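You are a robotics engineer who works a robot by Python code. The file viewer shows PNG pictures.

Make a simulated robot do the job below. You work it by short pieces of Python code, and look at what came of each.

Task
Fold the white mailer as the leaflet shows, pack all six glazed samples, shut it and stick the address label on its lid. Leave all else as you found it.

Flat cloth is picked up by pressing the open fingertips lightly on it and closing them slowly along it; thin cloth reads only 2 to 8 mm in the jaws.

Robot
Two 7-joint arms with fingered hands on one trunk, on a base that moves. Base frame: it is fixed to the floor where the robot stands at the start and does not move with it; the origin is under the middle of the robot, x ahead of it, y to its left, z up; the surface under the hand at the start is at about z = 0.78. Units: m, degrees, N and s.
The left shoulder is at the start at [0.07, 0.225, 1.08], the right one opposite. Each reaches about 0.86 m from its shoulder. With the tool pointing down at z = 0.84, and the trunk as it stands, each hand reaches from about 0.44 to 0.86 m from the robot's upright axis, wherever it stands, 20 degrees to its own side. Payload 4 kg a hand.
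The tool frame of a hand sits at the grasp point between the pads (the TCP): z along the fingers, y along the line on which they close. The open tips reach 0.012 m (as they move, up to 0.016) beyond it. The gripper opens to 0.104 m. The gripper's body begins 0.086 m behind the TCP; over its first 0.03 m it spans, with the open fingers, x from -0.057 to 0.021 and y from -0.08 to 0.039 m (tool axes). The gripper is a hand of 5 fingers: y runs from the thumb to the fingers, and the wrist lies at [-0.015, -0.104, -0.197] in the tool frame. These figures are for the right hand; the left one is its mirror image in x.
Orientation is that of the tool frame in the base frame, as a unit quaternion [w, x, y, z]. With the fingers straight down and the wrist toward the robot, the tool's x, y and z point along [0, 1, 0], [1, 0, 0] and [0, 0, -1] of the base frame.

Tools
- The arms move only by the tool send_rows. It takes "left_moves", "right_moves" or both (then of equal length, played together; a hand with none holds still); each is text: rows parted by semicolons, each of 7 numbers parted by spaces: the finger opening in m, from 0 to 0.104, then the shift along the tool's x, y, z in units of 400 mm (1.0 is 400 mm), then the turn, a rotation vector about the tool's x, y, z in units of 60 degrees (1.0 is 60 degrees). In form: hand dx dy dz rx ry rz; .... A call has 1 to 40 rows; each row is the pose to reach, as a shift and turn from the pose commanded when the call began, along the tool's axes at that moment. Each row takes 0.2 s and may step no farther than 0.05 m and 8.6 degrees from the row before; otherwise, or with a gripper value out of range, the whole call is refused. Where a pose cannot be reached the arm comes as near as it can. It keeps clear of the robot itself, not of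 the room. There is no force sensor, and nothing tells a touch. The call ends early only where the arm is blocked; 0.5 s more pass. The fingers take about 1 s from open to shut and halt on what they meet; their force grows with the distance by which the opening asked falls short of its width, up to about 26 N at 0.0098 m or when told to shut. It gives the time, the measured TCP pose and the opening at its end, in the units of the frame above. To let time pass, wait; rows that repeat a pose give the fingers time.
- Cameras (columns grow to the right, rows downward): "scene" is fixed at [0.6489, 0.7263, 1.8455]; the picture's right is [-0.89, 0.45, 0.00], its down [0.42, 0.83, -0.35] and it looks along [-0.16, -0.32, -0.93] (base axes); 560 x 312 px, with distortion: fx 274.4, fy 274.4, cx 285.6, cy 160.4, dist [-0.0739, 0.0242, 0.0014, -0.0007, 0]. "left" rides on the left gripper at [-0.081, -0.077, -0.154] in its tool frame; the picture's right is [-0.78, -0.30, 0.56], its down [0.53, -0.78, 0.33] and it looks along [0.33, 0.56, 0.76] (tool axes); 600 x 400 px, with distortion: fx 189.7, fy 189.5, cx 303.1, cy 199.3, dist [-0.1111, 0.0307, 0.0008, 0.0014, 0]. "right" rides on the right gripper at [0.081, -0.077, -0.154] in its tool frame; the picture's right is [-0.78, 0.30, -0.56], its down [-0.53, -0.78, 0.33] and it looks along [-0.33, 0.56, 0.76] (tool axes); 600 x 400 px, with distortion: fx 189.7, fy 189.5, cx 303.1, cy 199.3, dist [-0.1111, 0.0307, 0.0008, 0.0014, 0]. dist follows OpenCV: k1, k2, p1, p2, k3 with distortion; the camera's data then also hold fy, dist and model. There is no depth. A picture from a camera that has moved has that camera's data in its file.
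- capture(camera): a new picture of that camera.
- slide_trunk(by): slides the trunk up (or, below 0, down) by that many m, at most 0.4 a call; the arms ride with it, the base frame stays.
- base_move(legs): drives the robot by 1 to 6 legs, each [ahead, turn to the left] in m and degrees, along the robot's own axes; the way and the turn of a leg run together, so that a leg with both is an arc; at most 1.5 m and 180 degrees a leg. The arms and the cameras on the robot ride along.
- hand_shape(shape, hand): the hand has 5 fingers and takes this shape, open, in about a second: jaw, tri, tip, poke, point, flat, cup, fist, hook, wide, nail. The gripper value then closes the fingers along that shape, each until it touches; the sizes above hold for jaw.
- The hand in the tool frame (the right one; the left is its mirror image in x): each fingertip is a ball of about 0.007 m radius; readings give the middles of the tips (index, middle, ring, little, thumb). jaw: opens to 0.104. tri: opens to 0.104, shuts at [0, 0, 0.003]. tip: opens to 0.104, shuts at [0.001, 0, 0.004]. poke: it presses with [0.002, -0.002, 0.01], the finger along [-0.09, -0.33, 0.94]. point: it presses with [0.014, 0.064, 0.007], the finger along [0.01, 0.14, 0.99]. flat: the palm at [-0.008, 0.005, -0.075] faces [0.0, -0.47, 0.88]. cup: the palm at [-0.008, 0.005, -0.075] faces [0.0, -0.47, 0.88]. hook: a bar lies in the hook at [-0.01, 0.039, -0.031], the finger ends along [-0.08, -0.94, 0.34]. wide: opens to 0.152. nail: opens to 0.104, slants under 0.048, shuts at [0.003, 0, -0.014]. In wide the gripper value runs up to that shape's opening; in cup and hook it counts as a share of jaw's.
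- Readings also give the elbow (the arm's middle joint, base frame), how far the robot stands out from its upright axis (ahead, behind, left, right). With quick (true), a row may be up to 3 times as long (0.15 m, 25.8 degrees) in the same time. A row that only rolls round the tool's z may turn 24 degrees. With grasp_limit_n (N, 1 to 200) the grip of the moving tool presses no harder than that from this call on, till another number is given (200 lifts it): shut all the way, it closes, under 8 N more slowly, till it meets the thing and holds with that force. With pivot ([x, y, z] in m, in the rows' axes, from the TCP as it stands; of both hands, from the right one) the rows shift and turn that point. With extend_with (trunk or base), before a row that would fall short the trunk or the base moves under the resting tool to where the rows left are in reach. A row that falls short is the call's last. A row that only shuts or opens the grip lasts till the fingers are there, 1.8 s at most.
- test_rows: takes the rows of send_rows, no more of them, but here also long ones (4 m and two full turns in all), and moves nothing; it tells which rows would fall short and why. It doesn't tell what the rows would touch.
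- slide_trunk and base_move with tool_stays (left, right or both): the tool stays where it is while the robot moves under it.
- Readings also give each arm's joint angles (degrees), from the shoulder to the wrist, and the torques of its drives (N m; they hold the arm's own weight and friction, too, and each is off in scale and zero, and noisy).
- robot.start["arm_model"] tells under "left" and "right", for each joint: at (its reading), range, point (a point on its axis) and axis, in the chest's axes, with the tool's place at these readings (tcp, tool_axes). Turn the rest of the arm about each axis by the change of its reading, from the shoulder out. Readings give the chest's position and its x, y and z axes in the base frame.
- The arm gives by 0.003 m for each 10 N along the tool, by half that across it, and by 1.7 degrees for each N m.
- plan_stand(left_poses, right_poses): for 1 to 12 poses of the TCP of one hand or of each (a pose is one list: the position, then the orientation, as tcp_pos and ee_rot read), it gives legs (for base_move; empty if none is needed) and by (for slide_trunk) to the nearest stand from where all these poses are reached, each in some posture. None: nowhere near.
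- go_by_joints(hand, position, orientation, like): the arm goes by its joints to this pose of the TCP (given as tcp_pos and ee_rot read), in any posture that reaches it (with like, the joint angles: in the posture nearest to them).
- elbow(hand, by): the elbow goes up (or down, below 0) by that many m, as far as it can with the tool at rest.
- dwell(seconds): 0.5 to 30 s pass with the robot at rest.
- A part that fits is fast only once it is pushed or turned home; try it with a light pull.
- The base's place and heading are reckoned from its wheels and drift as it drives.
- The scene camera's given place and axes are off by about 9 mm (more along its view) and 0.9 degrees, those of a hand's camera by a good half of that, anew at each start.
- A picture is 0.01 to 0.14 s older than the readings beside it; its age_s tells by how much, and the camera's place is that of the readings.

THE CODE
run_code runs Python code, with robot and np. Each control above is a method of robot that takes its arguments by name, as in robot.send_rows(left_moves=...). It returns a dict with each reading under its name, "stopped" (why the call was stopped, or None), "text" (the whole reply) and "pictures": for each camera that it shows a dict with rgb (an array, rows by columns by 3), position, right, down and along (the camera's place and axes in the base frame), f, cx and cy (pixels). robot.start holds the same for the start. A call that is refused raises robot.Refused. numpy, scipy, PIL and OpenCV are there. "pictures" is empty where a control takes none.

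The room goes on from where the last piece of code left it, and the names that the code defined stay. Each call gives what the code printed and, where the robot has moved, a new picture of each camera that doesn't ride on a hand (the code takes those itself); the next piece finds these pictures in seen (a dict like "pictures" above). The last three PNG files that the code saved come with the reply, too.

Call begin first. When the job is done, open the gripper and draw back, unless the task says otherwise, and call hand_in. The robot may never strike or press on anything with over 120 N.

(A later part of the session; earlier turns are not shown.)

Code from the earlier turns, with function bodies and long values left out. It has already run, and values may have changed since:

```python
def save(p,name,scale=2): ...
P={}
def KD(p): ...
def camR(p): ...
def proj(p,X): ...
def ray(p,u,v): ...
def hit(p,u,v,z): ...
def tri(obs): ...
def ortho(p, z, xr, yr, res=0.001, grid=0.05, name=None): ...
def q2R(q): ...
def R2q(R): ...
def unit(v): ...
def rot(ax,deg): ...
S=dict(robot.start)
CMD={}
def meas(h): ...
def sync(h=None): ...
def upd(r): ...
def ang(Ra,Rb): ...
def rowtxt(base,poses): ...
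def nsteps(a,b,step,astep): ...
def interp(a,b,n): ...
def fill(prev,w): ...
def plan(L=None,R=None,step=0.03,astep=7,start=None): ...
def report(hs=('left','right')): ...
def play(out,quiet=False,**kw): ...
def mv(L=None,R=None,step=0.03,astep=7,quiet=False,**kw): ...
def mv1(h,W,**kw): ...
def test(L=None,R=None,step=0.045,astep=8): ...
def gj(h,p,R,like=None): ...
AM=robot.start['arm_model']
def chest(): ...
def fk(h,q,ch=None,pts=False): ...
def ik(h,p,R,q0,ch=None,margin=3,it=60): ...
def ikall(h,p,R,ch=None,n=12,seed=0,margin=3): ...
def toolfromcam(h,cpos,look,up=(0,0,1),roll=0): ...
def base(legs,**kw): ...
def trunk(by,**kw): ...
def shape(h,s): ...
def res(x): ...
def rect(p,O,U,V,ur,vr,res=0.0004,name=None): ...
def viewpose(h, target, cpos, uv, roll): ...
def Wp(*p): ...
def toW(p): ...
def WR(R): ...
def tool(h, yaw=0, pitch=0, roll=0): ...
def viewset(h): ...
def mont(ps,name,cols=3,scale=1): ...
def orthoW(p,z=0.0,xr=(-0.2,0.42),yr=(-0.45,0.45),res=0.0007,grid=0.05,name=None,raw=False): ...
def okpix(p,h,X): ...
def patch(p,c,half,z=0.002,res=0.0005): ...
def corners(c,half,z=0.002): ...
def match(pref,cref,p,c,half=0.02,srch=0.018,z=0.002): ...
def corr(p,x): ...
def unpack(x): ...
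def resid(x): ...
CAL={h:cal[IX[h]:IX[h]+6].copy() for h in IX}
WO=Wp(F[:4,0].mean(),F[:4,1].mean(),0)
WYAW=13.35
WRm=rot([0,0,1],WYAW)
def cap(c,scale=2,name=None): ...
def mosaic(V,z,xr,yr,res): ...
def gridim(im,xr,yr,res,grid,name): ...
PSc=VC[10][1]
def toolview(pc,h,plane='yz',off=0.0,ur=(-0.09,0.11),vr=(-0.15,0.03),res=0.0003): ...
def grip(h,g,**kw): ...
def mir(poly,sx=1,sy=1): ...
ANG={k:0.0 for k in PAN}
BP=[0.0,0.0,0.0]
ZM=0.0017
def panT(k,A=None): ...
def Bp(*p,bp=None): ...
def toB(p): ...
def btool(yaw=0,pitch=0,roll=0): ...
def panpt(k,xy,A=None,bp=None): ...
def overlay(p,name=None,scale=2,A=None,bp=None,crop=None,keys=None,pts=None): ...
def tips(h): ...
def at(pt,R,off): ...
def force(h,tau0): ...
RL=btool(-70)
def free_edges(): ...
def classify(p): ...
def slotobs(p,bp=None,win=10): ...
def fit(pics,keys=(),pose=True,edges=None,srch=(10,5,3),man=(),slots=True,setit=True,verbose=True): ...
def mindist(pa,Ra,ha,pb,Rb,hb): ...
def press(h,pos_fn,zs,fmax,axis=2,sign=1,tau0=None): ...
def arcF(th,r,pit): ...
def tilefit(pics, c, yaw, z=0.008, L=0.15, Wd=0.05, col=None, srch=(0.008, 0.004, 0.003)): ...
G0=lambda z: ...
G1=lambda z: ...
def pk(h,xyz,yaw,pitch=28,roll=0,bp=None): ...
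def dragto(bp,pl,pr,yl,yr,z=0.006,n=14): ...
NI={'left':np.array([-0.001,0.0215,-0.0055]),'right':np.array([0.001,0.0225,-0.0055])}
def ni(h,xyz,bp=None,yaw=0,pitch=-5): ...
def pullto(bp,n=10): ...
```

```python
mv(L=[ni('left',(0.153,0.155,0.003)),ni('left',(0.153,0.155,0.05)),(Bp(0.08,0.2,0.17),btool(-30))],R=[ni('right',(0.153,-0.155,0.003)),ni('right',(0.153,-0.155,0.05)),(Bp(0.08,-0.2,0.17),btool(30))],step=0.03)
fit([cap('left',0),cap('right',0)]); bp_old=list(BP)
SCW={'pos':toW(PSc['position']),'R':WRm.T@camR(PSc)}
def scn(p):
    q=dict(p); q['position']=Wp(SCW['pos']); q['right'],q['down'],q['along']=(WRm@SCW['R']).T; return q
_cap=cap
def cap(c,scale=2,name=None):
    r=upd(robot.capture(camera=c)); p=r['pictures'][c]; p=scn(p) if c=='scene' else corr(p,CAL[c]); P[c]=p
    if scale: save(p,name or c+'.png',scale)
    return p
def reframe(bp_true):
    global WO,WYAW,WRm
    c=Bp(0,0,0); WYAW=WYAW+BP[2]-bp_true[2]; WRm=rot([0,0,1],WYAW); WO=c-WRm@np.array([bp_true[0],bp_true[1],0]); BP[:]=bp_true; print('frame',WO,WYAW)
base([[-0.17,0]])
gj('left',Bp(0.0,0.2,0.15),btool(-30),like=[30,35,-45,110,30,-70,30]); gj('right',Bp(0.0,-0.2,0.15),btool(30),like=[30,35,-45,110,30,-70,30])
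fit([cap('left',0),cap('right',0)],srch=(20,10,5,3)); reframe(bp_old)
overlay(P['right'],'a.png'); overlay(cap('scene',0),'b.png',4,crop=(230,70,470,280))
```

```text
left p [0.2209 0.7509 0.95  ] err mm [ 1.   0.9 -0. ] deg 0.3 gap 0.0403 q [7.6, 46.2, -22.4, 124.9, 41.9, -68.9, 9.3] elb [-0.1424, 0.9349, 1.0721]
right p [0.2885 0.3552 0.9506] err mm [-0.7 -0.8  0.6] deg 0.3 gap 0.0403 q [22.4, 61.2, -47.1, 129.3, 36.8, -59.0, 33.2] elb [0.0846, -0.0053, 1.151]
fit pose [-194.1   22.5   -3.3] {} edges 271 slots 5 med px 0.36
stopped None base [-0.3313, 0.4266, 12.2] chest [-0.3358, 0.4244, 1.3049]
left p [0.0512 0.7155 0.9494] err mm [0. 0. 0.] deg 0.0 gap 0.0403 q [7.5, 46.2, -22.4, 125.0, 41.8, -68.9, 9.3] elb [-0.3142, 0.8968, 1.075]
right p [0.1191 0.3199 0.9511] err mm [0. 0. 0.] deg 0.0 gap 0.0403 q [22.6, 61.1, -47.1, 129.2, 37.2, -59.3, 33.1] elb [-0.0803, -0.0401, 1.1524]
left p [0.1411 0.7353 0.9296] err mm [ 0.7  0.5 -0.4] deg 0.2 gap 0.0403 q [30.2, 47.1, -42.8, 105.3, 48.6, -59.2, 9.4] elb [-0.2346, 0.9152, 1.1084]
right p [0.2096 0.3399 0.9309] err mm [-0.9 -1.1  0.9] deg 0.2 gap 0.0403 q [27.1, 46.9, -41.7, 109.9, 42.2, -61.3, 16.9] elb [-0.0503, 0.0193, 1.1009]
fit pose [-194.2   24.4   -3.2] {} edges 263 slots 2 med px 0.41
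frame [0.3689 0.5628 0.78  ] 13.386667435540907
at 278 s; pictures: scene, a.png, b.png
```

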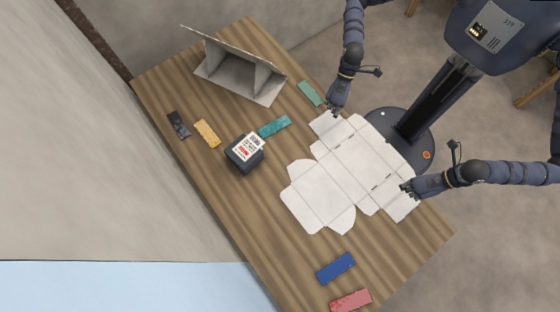

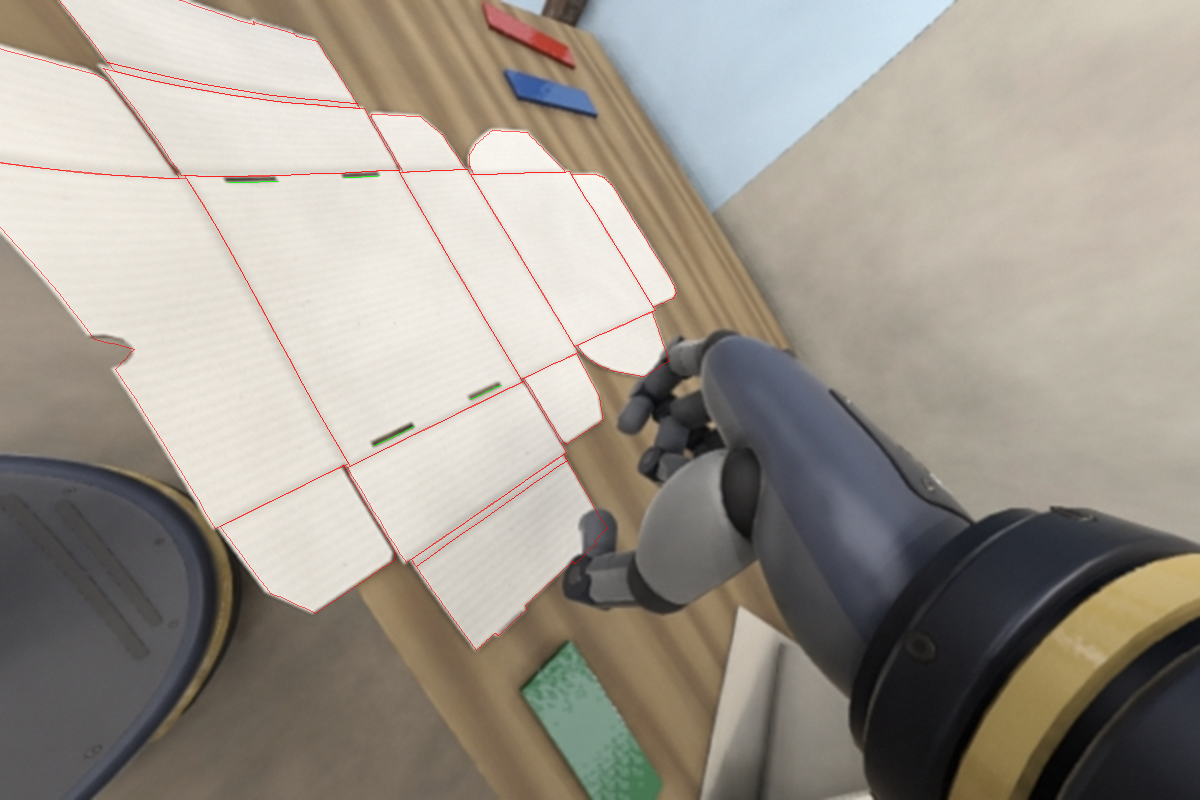

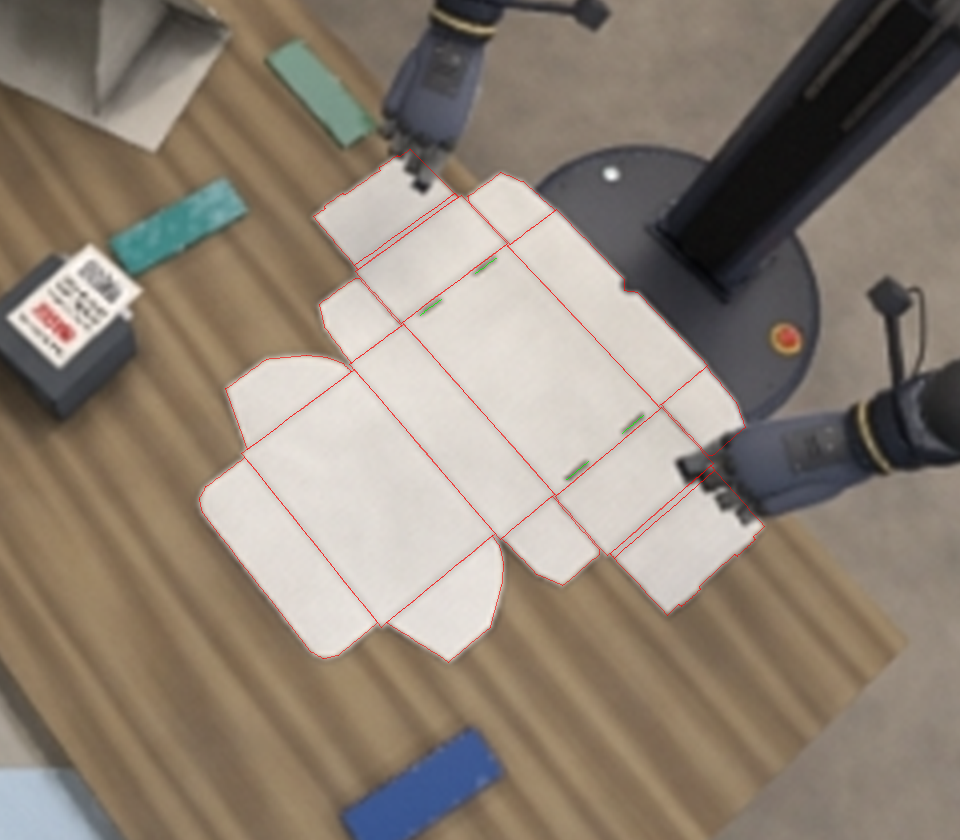

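```python
shape('left','poke'); CMD['left'][2]=0.0; grip('right',0.044)
TH={'right':np.array([0.001,-0.0295,-0.0148]),'left':np.array([-0.001,-0.0295,-0.0148])}
def hold(h,xy,yaw,pitch=28,z=0.003,via=True):
    W_=[pk(h,(xy[0],xy[1],0.05),yaw,pitch)] if via else []
    mv1(h,W_+[pk(h,(xy[0],xy[1],0.016),yaw,pitch)],step=0.025,quiet=True); t=np.array(S[h+'_joint torques'])
    mv1(h,[pk(h,(xy[0],xy[1],z),yaw,pitch)],step=0.004); print('hold',force(h,t).round(1),tips(h)[0].round(1))
hold('left',(0.035,0.06),-80)
def fw(th,r=0.062,y=-0.06,pit=30,off=0.0085):
    c,s=np.cos(np.radians(th)),np.sin(np.radians(th)); R=btool(0,pit)
    return (at(Bp(-0.0765-r*c-off*s,y,ZM+r*s-off*c),R,TH['right']),R)
mv(R=[(fw(0,0.11)[0]+[0,0,0.10],fw(0)[1]),fw(-4,0.105)],step=0.03)
mv(R=[fw(-6)],step=0.015); tauR=np.array(S['right_joint torques'])
for th in [0,10,20,30,45,60]:
    mv(R=[fw(th)],step=0.008,quiet=True); f=force('right',tauR); print(th,f.round(1),'tang %.1f'%-(f[0]*np.sin(np.radians(th))+f[2]*np.cos(np.radians(th))))
ANG['F']=60
fit([cap('left',0),cap('right',0),cap('scene',0)],['F'],srch=(10,5,3)); overlay(P['left'],'a.png'); overlay(P['right'],'b.png')
```

```text
left poke 0.0001 [[-0.0021, 0.0053, 0.0044], [0.0093, -0.0026, -0.0423], [0.0248, -0.0073, -0.0536], [0.0378, -0.0091, -0.0572], [-0.0128, 0.0022, -0.0354]]
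left p [0.1984 0.6079 0.7914] err mm [-1.5  0.1  6.2] deg 0.5 gap 0.0001 q [36.5, 14.1, -38.4, 37.5, 108.3, -63.8, -106.1] elb [-0.1262, 0.7683, 1.0547]
hold [-1.6  1.6  7.8] [32.9 60.3  9.7]
right p [0.0399 0.454  0.7665] err mm [-0.3  0.3 -1.3] deg 0.3 gap 0.0442 q [-13.9, 14.3, -50.5, 94.3, -74.7, -51.8, 92.0] elb [-0.2676, 0.1441, 0.9885]
right p [0.0838 0.4626 0.7688] err mm [0.8 1.3 0.1] deg 0.3 gap 0.0442 q [-9.2, 12.5, -48.2, 91.2, -70.4, -49.1, 89.2] elb [-0.2411, 0.1537, 0.9802]
0 [ 0.6  0.7 -0.6] tang 0.6
10 [ 0.6  0.3 -2. ] tang 1.9
20 [ 2.   0.8 -3.8] tang 2.9
30 [ 0.4 -0.2 -3.5] tang 2.8
45 [-2.3 -1.1 -3.9] tang 4.4
60 [-5.2 -1.9 -3.8] tang 6.5
fit pose [-185.5   15.6   -0.6] {'F': np.float64(47.1)} edges 233 slots 0 med px 0.41
at 294 s; pictures: scene, a.png, b.png
```

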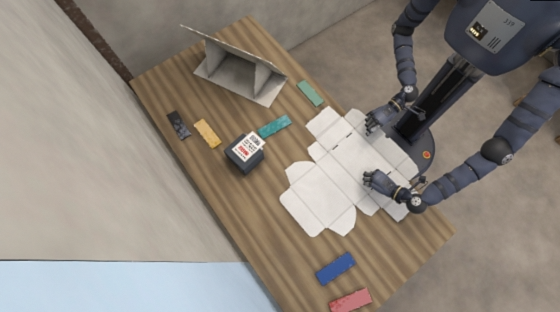

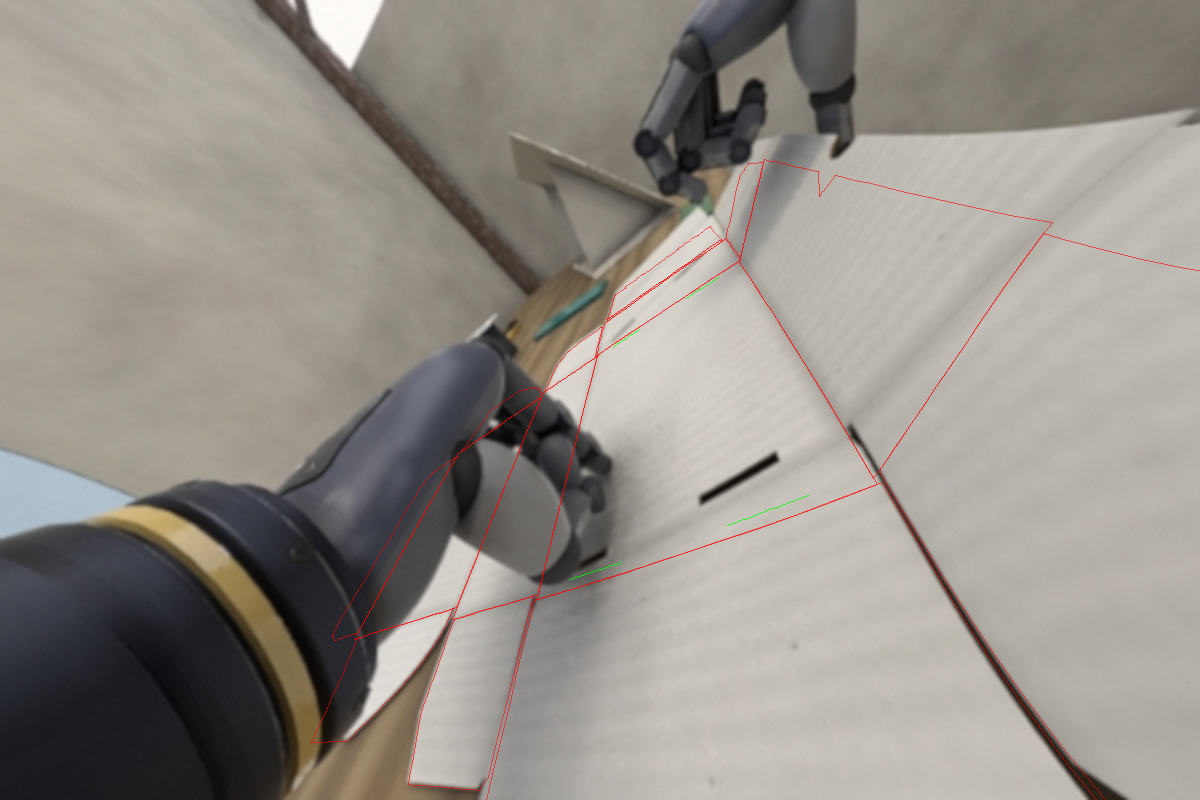

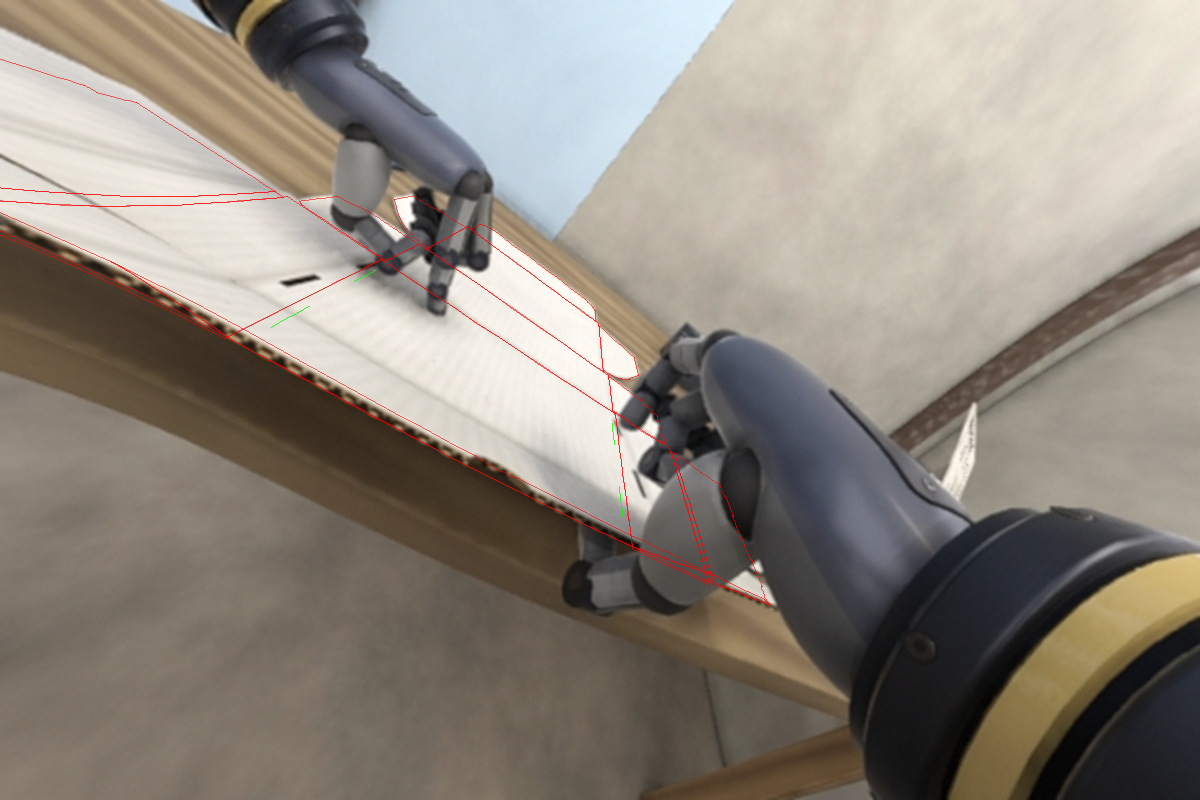

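```python
for th in [45,30,15,0,-8]:
    mv(R=[fw(th)],step=0.008,quiet=True); f=force('right',tauR); print(th,f.round(1),'tang %.1f'%-(f[0]*np.sin(np.radians(th))+f[2]*np.cos(np.radians(th))))
mv(R=[fw(-4,0.11),(fw(0,0.11)[0]+[0,0,0.07],)],step=0.02)
ANG['F']=10; BP[:]=[-0.192,0.022,-3]
fit([cap('left',0),cap('right',0),cap('scene',0)],['F'],srch=(20,10,5,3)); overlay(P['left'],'a.png'); overlay(P['right'],'b.png')
```

```text
45 [-1.5  1.3 -3.7] tang 3.6
30 [-2.1  0.7 -1. ] tang 1.9
15 [ 0.6  1.3 -1.5] tang 1.3
0 [-0.8  0.3  1.1] tang -1.1
-8 [-1.3  0.2  0.3] tang -0.5
right p [0.0486 0.4406 0.8429] err mm [-0.1 -0.8 -2.2] deg 0.2 gap 0.0437 q [-16.4, 19.8, -47.9, 112.6, -62.4, -52.4, 75.1] elb [-0.2711, 0.1085, 0.9967]
fit pose [-186.8   14.6    0.9] {'F': np.float64(4.7)} edges 279 slots 4 med px 0.24
at 301 s; pictures: scene, a.png, b.png
```

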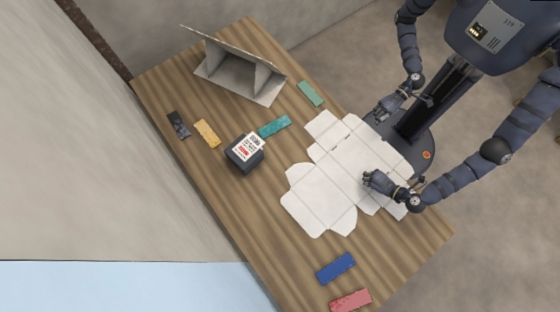

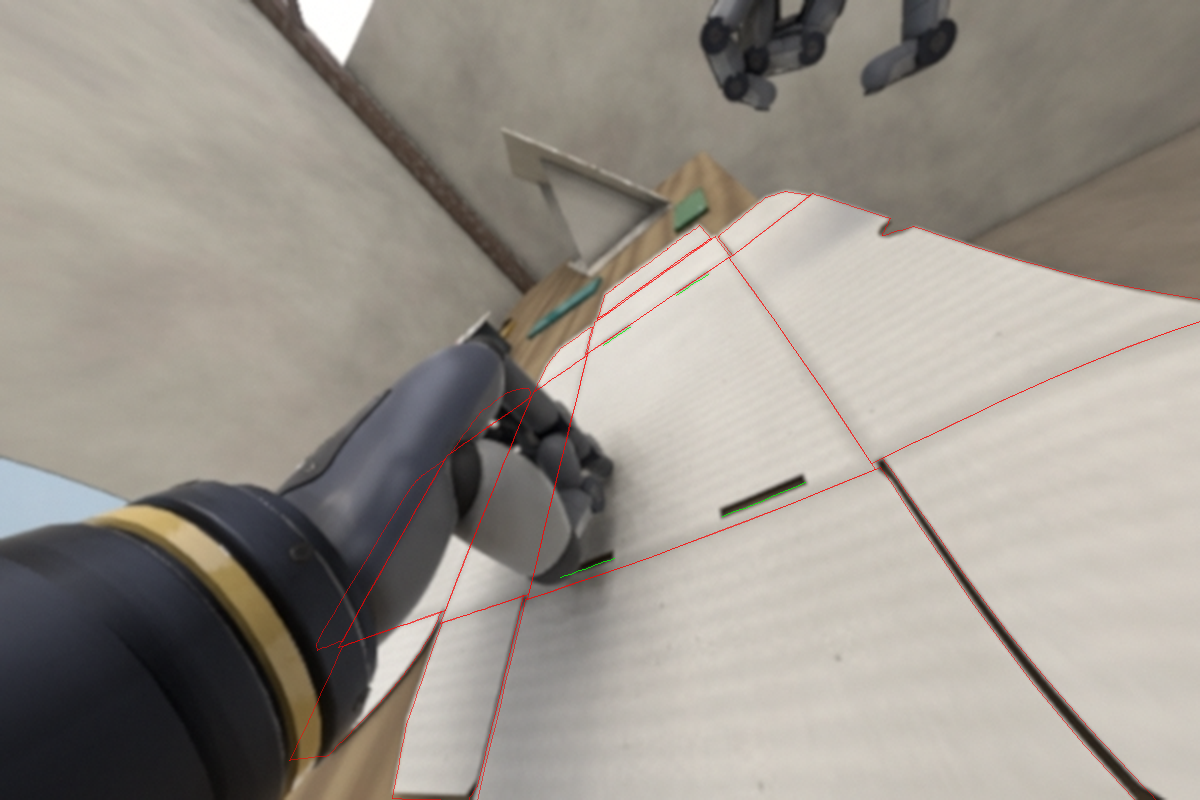

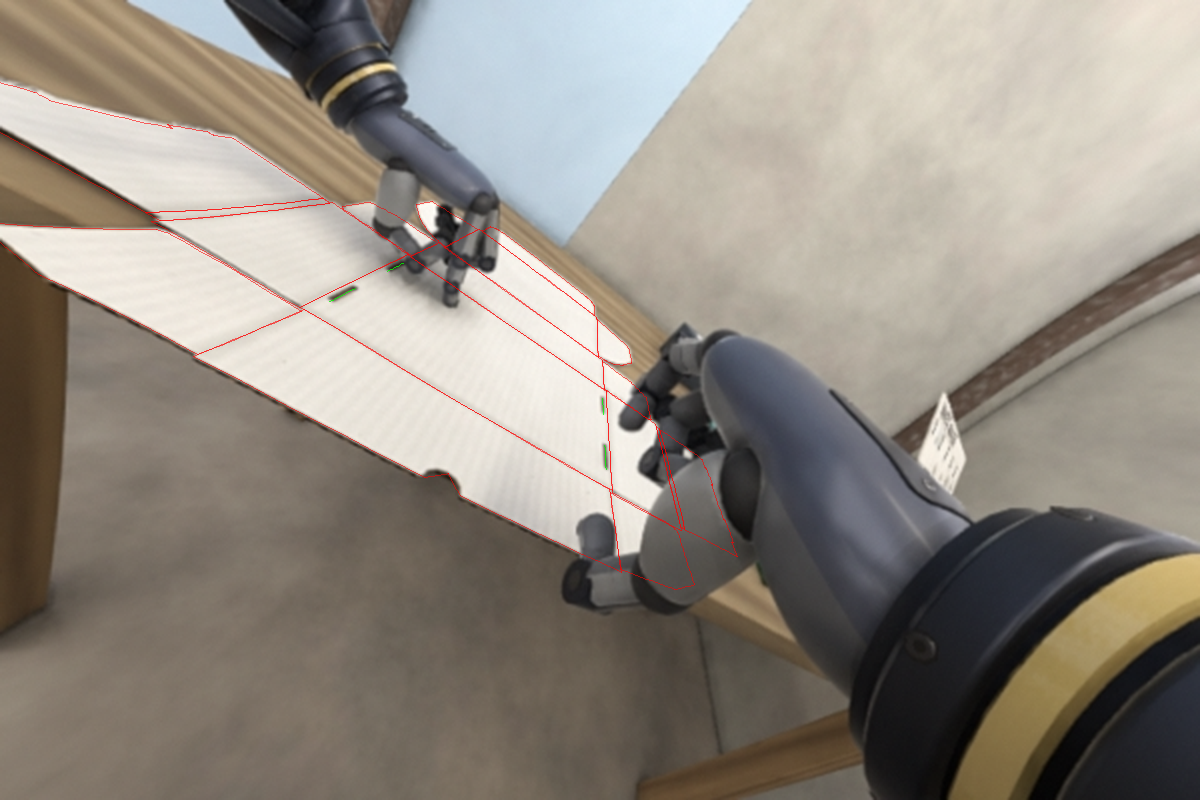

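```python
mv(L=[(CMD['left'][0]+[0,0,0.02],),(Bp(-0.02,0.04,0.07),btool(-85))],step=0.02)
shape('left','jaw'); grip('left',0.095)
def jhold(h,xy,yaw,F=22,pitch=0.6,zs=(0.010,0.007,0.004,0.002,0.0,-0.002,-0.004)):
    R=btool(yaw,pitch); mv1(h,[(Bp(xy[0],xy[1],0.04),R),(Bp(xy[0],xy[1],0.018),R)],step=0.02,quiet=True)
    return press(h,lambda z:Bp(xy[0],xy[1],z),zs,F)
zl,tauL=jhold('left',(-0.032,0.04),-88)
fit([cap('left',0),cap('right',0),cap('scene',0)],['F'],srch=(5,3))
yy=-0.08
mv(R=[fw(-2,0.105,yy)],step=0.03,quiet=True); mv(R=[fw(-2,y=yy)],step=0.015); tauR=np.array(S['right_joint torques'])
for th in [15,30,45,60,75,90]:
    mv(R=[fw(th-7,y=yy),fw(th,y=yy)],step=0.01,quiet=True); f=force('right',tauR); print(th,f.round(1),'tang %.1f'%-(f[0]*np.sin(np.radians(th))+f[2]*np.cos(np.radians(th))),force('left',tauL).round(1))
ANG['F']=88
fit([cap('left',0),cap('right',0),cap('scene',0)],['F'],srch=(10,5,3)); overlay(P['left'],'a.png'); overlay(P['right'],'b.png')
```

```text
left p [0.1524 0.5677 0.8488] err mm [-2.1  0.1 -1.2] deg 0.2 gap 0.0001 q [42.1, 25.7, -62.1, 80.7, 73.6, -57.2, -45.3] elb [-0.1319, 0.83, 1.0851]
left jaw 0.0923 [[-0.0049, 0.0496, 0.0053], [0.0106, 0.0521, 0.0033], [0.0273, 0.0505, 0.0021], [0.0439, 0.0467, -0.0133], [-0.001, -0.0559, 0.0017]]
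  left 0.01 err [-1.6 -1.5  4.4] F [-0.5  0.1  5.2] [-0.0064, 0.0544, 0.0039] [0.0001, -0.0551, 0.0024]
  left 0.007 err [-1.4 -1.7  5.4] F [-3.   1.5 11.2] [-0.0064, 0.0544, 0.0039] [-0.0006, -0.0566, 0.0024]
  left 0.004 err [-1.2 -1.7  8.1] F [-3.4  1.8 16.3] [-0.0064, 0.0544, 0.0039] [-0.0006, -0.0566, 0.0024]
  left 0.002 err [-1.2 -1.5 10.2] F [-5.7  2.9 19.9] [-0.0064, 0.0544, 0.0039] [-0.0006, -0.0566, 0.0024]
  left 0.0 err [-1.  -1.6 12.2] F [-6.9  4.5 25.3] [-0.0064, 0.0544, 0.0039] [-0.0006, -0.0566, 0.0024]
fit pose [-187.    14.8    0.8] {'F': np.float64(4.8)} edges 273 slots 6 med px 0.24
right p [0.1032 0.4286 0.7713] err mm [ 1.7 -0.9 -1.7] deg 0.2 gap 0.0436 q [-8.4, 19.8, -46.2, 94.7, -64.9, -42.7, 87.9] elb [-0.2271, 0.1185, 0.9894]
15 [ 0.2 -0.6 -2.5] tang 2.3 [-7.3  4.2 25.5]
30 [-0.1 -0.4 -5.6] tang 4.9 [-6.9  3.6 24.4]
45 [-0.1  0.5 -6.3] tang 4.5 [-5.8  2.7 23.3]
60 [-2.5 -0.9 -3.9] tang 4.1 [-3.4  2.3 23.8]
75 [-4.1 -1.1 -3.3] tang 4.9 [-3.3  2.  24.3]
90 [-6.6 -0.9 -1.4] tang 6.6 [-2.2  0.5 22.4]
fit pose [-183.7   14.     1.5] {'F': np.float64(85.1)} edges 262 slots 2 med px 0.24
at 316 s; pictures: scene, a.png, b.png
```

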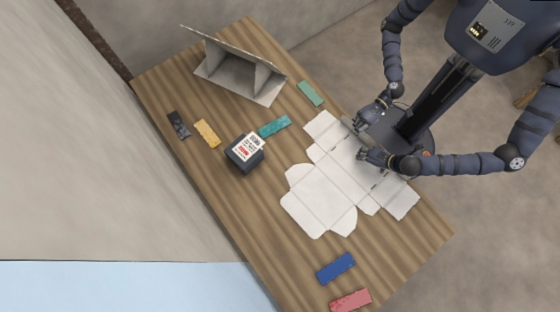

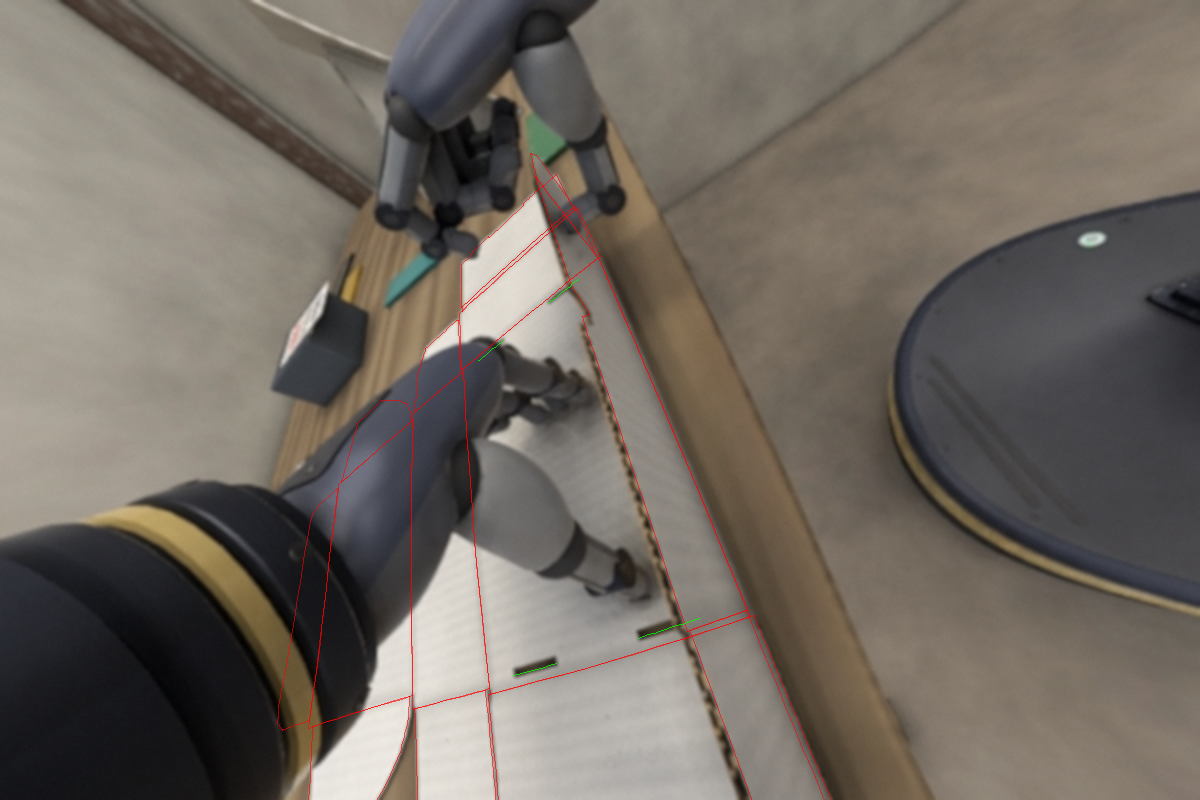

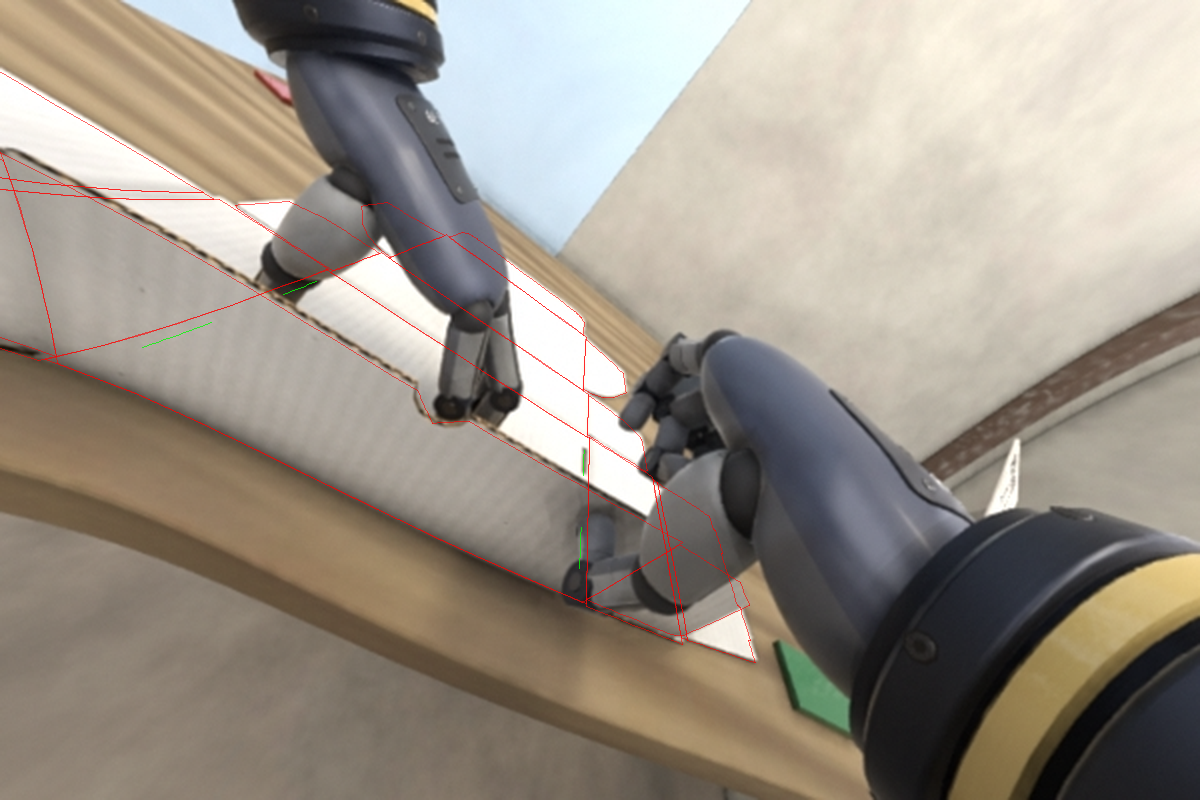

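```python
for th in [80,70,60,50,40,30]:
    mv(R=[fw(th,y=yy)],step=0.012,quiet=True); f=force('right',tauR); print(th,f.round(1),'tang %.1f'%-(f[0]*np.sin(np.radians(th))+f[2]*np.cos(np.radians(th))))
ANG['F']=45
fit([cap('left',0),cap('right',0),cap('scene',0)],['F'],srch=(20,10,5,3)); 
upd(robot.dwell(seconds=10))
fit([cap('left',0),cap('right',0),cap('scene',0)],['F'],srch=(10,5,3)); overlay(P['left'],'a.png'); overlay(P['right'],'b.png')
```

```text
80 [-5.6  0.2  0.3] tang 5.4
70 [-4.1  0.2  0.9] tang 3.5
60 [-3.3 -0.5  1.4] tang 2.2
50 [-1.7 -1.2  0.6] tang 0.9
40 [-1.9 -0.9  1. ] tang 0.4
30 [ 0.5 -0.4  0.3] tang -0.5
fit pose [-183.2   13.6    1.6] {'F': np.float64(47.9)} edges 252 slots 3 med px 0.25
fit pose [-184.8   14.2    1.6] {'F': np.float64(46.6)} edges 251 slots 2 med px 0.21
at 330 s; pictures: scene, a.png, b.png
```

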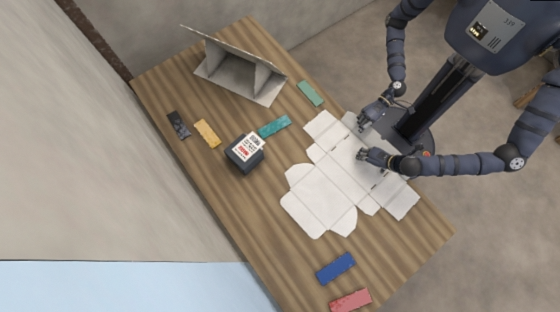

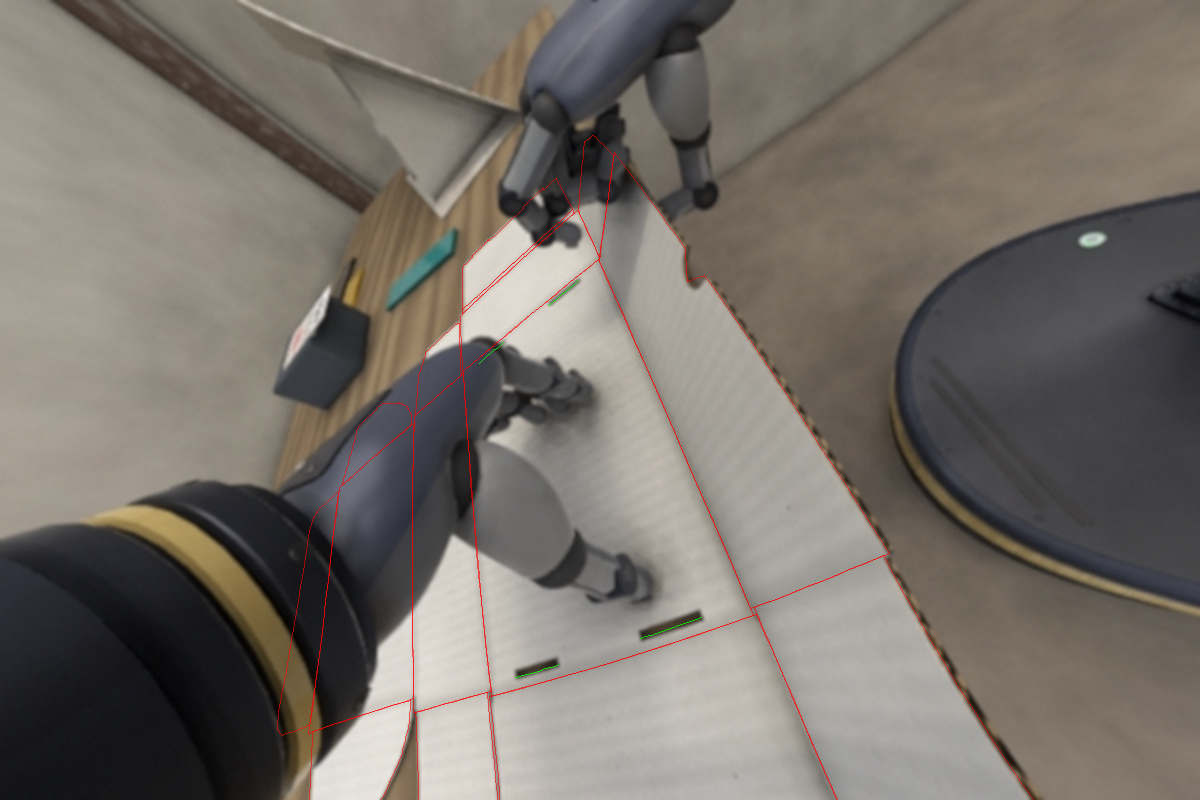

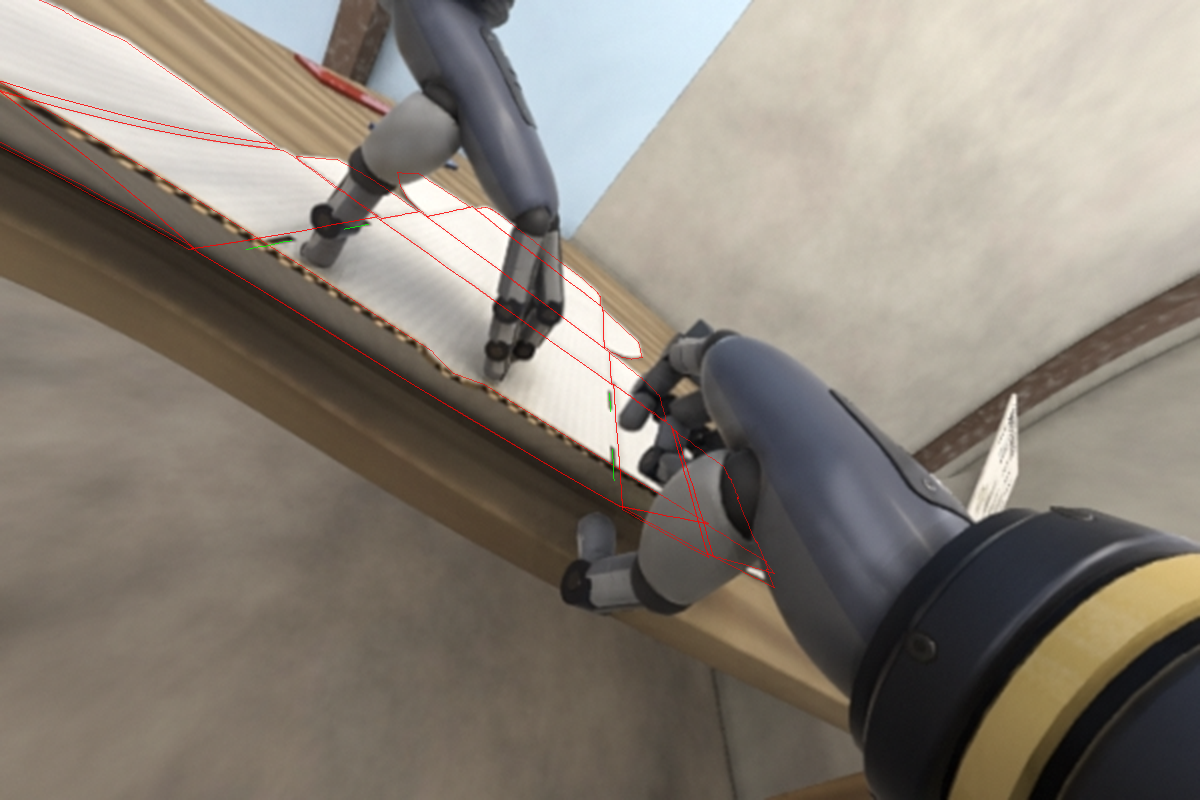

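```python
mv(L=[(CMD['left'][0]+[0,0,0.03],),(Bp(0.02,0.15,0.14),btool(-50))],R=[fw(25,0.11,yy),(Bp(-0.17,-0.12,0.13),btool(10,30))],step=0.025)
def wingpose(phi,lam,yaw,pit,kap=1.0,pt=(238,158),wing=0,lam0=0):
    A=dict(ANG); A['B']=phi; A['lid']=lam-phi; A['WL']=wing
    p=panpt('WL',[pt],A)[0]
    Rb=WRm@rot([0,0,1],BP[2]); R=Rb@rot([0,1,0],-(lam*kap+lam0))@Rb.T@btool(yaw,pit)
    return p,R
def track(h,poses,ch,q0=None,n=6):
    starts=[q0] if q0 is not None else ikall(h,*poses[0],ch=ch,n=n)
    best=None; rg=np.array(AM[h]['range'])
    for q in starts:
        Q=[];ok=True
        for p,R in poses:
            q,e=ik(h,p,R,q,ch); Q.append(q)
            if e>2e-3: ok=False; break
        Q=np.array(Q); m=np.minimum(Q-rg[:,0],rg[:,1]-Q).min()
        sc=(len(Q) if ok else len(Q)-1,m)
        if best is None or sc>best[0]: best=(sc,Q)
    return best
cp,cR=chest(); print(toW(cp))
for dx,cz in [(0.1,1.15),(0.17,1.2),(0.17,1.1)]:
  ch=(np.r_[(cp+cR[:,0]*dx)[:2],cz],cR)
  for yaw,pit in [(-90,50),(-70,50),(-55,50)]:
    poses=[wingpose(ph,ph+min(22,ph*0.6),yaw,pit,0.85) for ph in [10,25,45,70,95,115,135]]
    b=track('left',poses,ch)
    print(dx,cz,yaw,pit,None if b is None else (b[0],b[1][[0,-1]].round().tolist()))
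```

```text
left p [0.1656 0.6843 0.9204] err mm [-0.9  0.4  0.4] deg 0.1 gap 0.0965 q [39.0, 41.7, -52.6, 97.4, 58.0, -55.8, -5.7] elb [-0.1881, 0.8968, 1.1132]
right p [0.0518 0.3735 0.9106] err mm [-0.7 -0.5  0.6] deg 0.2 gap 0.0434 q [-17.6, 43.2, -43.6, 131.0, -45.1, -46.4, 70.9] elb [-0.2331, -0.0052, 1.0627]
[-0.7152  0.029   0.5255]
0.1 1.15 -90 50 None
0.1 1.15 -70 50 ((7, np.float64(3.369029985789581)), [[77.0, 28.0, -144.0, 45.0, 64.0, 74.0, 26.0], [70.0, 52.0, -135.0, 89.0, 26.0, 84.0, -114.0]])
0.1 1.15 -55 50 ((7, np.float64(6.008758068315586)), [[79.0, 34.0, -141.0, 63.0, 79.0, 64.0, 9.0], [65.0, 42.0, -134.0, 76.0, 25.0, 102.0, -114.0]])
0.17 1.2 -90 50 ((7, np.float64(6.169743522611782)), [[68.0, 24.0, -140.0, 30.0, 45.0, 89.0, 32.0], [59.0, 66.0, -132.0, 106.0, 25.0, 58.0, -127.0]])
0.17 1.2 -70 50 ((7, np.float64(5.645903009226657)), [[74.0, 35.0, -141.0, 58.0, 62.0, 72.0, 13.0], [58.0, 53.0, -133.0, 89.0, 21.0, 82.0, -123.0]])
0.17 1.2 -55 50 ((7, np.float64(7.095217129348299)), [[73.0, 38.0, -140.0, 71.0, 78.0, 67.0, -2.0], [55.0, 42.0, -133.0, 76.0, 19.0, 100.0, -122.0]])
0.17 1.1 -90 50 ((7, np.float64(9.447267988650978)), [[37.0, 20.0, -4.0, 57.0, -74.0, 94.0, 80.0], [-23.0, 3.0, 28.0, 124.0, -71.0, 106.0, -28.0]])
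0.17 1.1 -70 50 ((7, np.float64(3.32566003394453)), [[91.0, 43.0, -144.0, 78.0, 59.0, 63.0, 15.0], [74.0, 66.0, -137.0, 109.0, 18.0, 74.0, -115.0]])
0.17 1.1 -55 50 ((7, np.float64(4.433664379439392)), [[90.0, 47.0, -143.0, 90.0, 78.0, 58.0, -4.0], [70.0, 55.0, -136.0, 98.0, 18.0, 91.0, -116.0]])
at 333 s; pictures: scene
```

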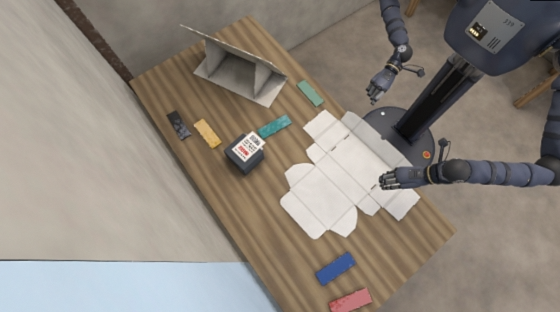

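```python
def fpinch(th,pit,yaw=0,y=-0.06,r=0.058):
    c,s=np.cos(np.radians(th)),np.sin(np.radians(th))
    return (Bp(-0.0765-r*c,y,ZM+r*s),btool(yaw,pit))
for dx,cz in [(0.1,1.2),(0.14,1.22),(0.17,1.25),(0.17,1.3)]:
    ch=(np.r_[(cp+cR[:,0]*dx)[:2],cz],cR)
    poses=[wingpose(ph,ph+min(22,ph*0.6),-58,50,0.85) for ph in [15,25,45,70,95,115,135]]
    b=track('left',poses,ch)
    print(dx,cz,'L',None if b is None else (b[0],b[1][[0,-1]].round().tolist()))
    b=track('right',[fpinch(47,38,r=0.11),fpinch(47,38),fpinch(20,48),(Bp(-0.01,-0.03,0.06),btool(0)),(Bp(-0.01,-0.03,0.0),btool(0)),(Bp(0,-0.24,0.0),btool(30))],ch,n=8)
    print('   R',None if b is None else (b[0],b[1][[0,2,4,5]].round().tolist()))
```

```text
0.1 1.2 L ((7, np.float64(6.175232355196556)), [[72.0, 30.0, -141.0, 51.0, 77.0, 73.0, 7.0], [60.0, 37.0, -136.0, 66.0, 28.0, 104.0, -117.0]])
   R ((6, np.float64(8.284926915335546)), [[-33.0, 27.0, -55.0, 136.0, -82.0, -57.0, 73.0], [-29.0, 26.0, -53.0, 117.0, -100.0, -55.0, 99.0], [-1.0, 2.0, -35.0, 116.0, -18.0, -82.0, 30.0], [-2.0, 40.0, -13.0, 115.0, 44.0, -62.0, -8.0]])
0.14 1.22 L ((7, np.float64(6.580620302398955)), [[70.0, 33.0, -140.0, 59.0, 76.0, 73.0, -0.0], [55.0, 38.0, -136.0, 68.0, 24.0, 102.0, -121.0]])
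   R ((6, np.float64(12.159066154023577)), [[-40.0, 27.0, -56.0, 132.0, -93.0, -56.0, 82.0], [-34.0, 26.0, -54.0, 113.0, -109.0, -58.0, 106.0], [-9.0, 2.0, -36.0, 118.0, -23.0, -78.0, 30.0], [-10.0, 44.0, -14.0, 119.0, 41.0, -55.0, -4.0]])
0.17 1.25 L ((7, np.float64(15.207828222552237)), [[47.0, 41.0, -97.0, 59.0, 41.0, 60.0, 6.0], [25.0, 43.0, -86.0, 64.0, -5.0, 100.0, -104.0]])
   R ((6, np.float64(17.96442843177951)), [[-44.0, 28.0, -55.0, 125.0, -101.0, -57.0, 92.0], [-35.0, 25.0, -55.0, 106.0, -114.0, -62.0, 113.0], [-15.0, 4.0, -37.0, 117.0, -26.0, -72.0, 34.0], [-14.0, 50.0, -21.0, 118.0, 37.0, -45.0, 2.0]])
0.17 1.3 L ((7, np.float64(6.248939944095838)), [[43.0, 32.0, -99.0, 42.0, 42.0, 69.0, 9.0], [25.0, 33.0, -90.0, 44.0, -5.0, 109.0, -108.0]])
   R ((6, np.float64(24.512750114810345)), [[-41.0, 26.0, -53.0, 116.0, -104.0, -56.0, 101.0], [-32.0, 22.0, -55.0, 94.0, -117.0, -64.0, 121.0], [-14.0, 6.0, -38.0, 108.0, -27.0, -64.0, 40.0], [-8.0, 52.0, -33.0, 110.0, 32.0, -35.0, 8.0]])
at 333 s; pictures: none, as the robot has not moved
```

```python
def cap3(): return [cap('left',0),cap('right',0),cap('scene',0)]
fit(cap3(),['F'],srch=(5,3)); bp_old=list(BP)
mv(R=[(CMD['right'][0]+[0,0,0.05],)],L=[(CMD['left'][0]+[0,0,0.05],)],quiet=True)
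base([[0.14,0]]); trunk(-0.055)
shape('right','jaw'); grip('right',0.05); grip('left',0.06)
gj('right',Bp(-0.1,-0.1,0.15),btool(0,30),like=[-25,27,-50,130,-60,-57,70])
pL,RL=wingpose(25,35,-58,50,0.85)
gj('left',pL+Wp(-0.05,0.08,0.06)-WO,RL,like=[47,41,-97,65,41,60,6])
fit([cap('left',0),cap('right',0)],['F'],srch=(15,8,3)); reframe(bp_old)
overlay(P['right'],'a.png'); overlay(P['left'],'b.png')
test(R=[fpinch(47,38,r=0.12),fpinch(47,38),fpinch(20,48)])
```

```text
fit pose [-184.5   14.     1.4] {'F': np.float64(46.2)} edges 391 slots 5 med px 0.27
stopped None base [-0.1962, 0.4535, 12.2] chest [-0.1965, 0.4539, 1.3046]
left p [0.3039 0.7126 0.9728] err mm [0. 0. 0.] deg 0.0 gap 0.0965 q [43.2, 42.8, -50.7, 101.8, 60.3, -62.1, -2.7] elb [-0.0435, 0.9347, 1.1295]
right p [0.1902 0.404  0.9614] err mm [0. 0. 0.] deg 0.0 gap 0.0434 q [-14.6, 46.2, -43.7, 140.1, -37.2, -53.5, 64.7] elb [-0.0758, 0.0164, 1.0709]
stopped None chest [-0.1957, 0.453, 1.25]
left p [0.3059 0.7127 0.9164] err mm [0. 0. 0.] deg 0.0 gap 0.0965 q [43.4, 42.9, -50.8, 101.8, 60.5, -62.2, -2.7] elb [-0.0403, 0.938, 1.0743]
right p [0.1919 0.4039 0.9061] err mm [0. 0. 0.] deg 0.0 gap 0.0434 q [-14.5, 46.1, -43.7, 140.2, -37.1, -53.7, 64.5] elb [-0.0764, 0.0143, 1.0152]
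right jaw 0.0973 [[0.0061, 0.0584, 0.0035], [-0.0111, 0.0523, 0.0046], [-0.0278, 0.055, 0.0009], [-0.043, 0.0494, -0.0151], [0.0012, -0.0592, 0.0013]]
Traceback (most recent call last):
  File "code55", line 7, in <module>
    gj('right',Bp(-0.1,-0.1,0.15),btool(0,30),like=[-25,27,-50,130,-60,-57,70])
    ~~^^^^^^^^^^^^^^^^^^^^^^^^^^^^^^^^^^^^^^^^^^^^^^^^^^^^^^^^^^^^^^^^^^^^^^^^^
  File "code4", line 71, in gj
    r=upd(robot.go_by_joints(hand=h,position=[float(x) for x in p],orientation=R2q(R),**kw))
          ~~~~~~~~~~~~~~~~~~^^^^^^^^^^^^^^^^^^^^^^^^^^^^^^^^^^^^^^^^^^^^^^^^^^^^^^^^^^^^^^^
Refused: it found no way there; nothing moved
at 340 s; pictures: scene
```

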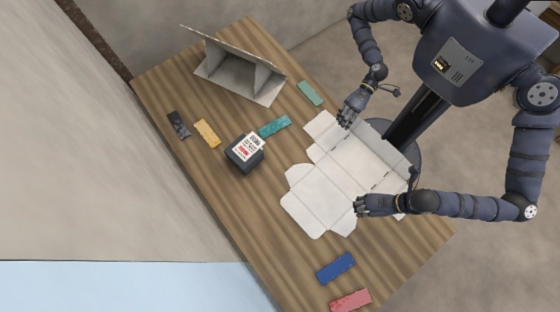

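```python
pL,RL=wingpose(25,35,-58,50,0.85)
gj('left',pL+Wp(-0.05,0.08,0.06)-WO,RL,like=[47,41,-97,65,41,60,6])
fit([cap('left',0),cap('right',0)],['F'],srch=(15,8,3)); reframe(bp_old)
overlay(P['right'],'a.png'); overlay(P['left'],'b.png')
print(toB(CMD['right'][0]))
test(R=[(Bp(-0.08,-0.09,0.095),btool(0,20)),(Bp(-0.15,-0.07,0.09),btool(0,25)),fpinch(47,30,r=0.095),fpinch(47,38),fpinch(20,48)])
```

```text
left p [0.287  0.8068 0.9226] err mm [-0.  -0.8 -0.3] deg 0.2 gap 0.0599 q [46.7, 59.4, -90.5, 75.6, 35.7, 63.1, 3.7] elb [-0.0994, 0.9858, 1.1227]
fit pose [-183.6   13.6    1.4] {'F': np.float64(44.8)} edges 256 slots 3 med px 0.37
frame [0.3699 0.5626 0.78  ] 13.397184068211862
[-0.0285 -0.1265  0.1261]
8 rows: every row is in reach
right fingertips at the last pose, as now bent (base frame): [[0.098, 0.453, 0.822], [0.102, 0.437, 0.822], [0.104, 0.421, 0.826], [0.101, 0.403, 0.835], [0.057, 0.436, 0.775]]
at 344 s; pictures: scene, a.png, b.png
```

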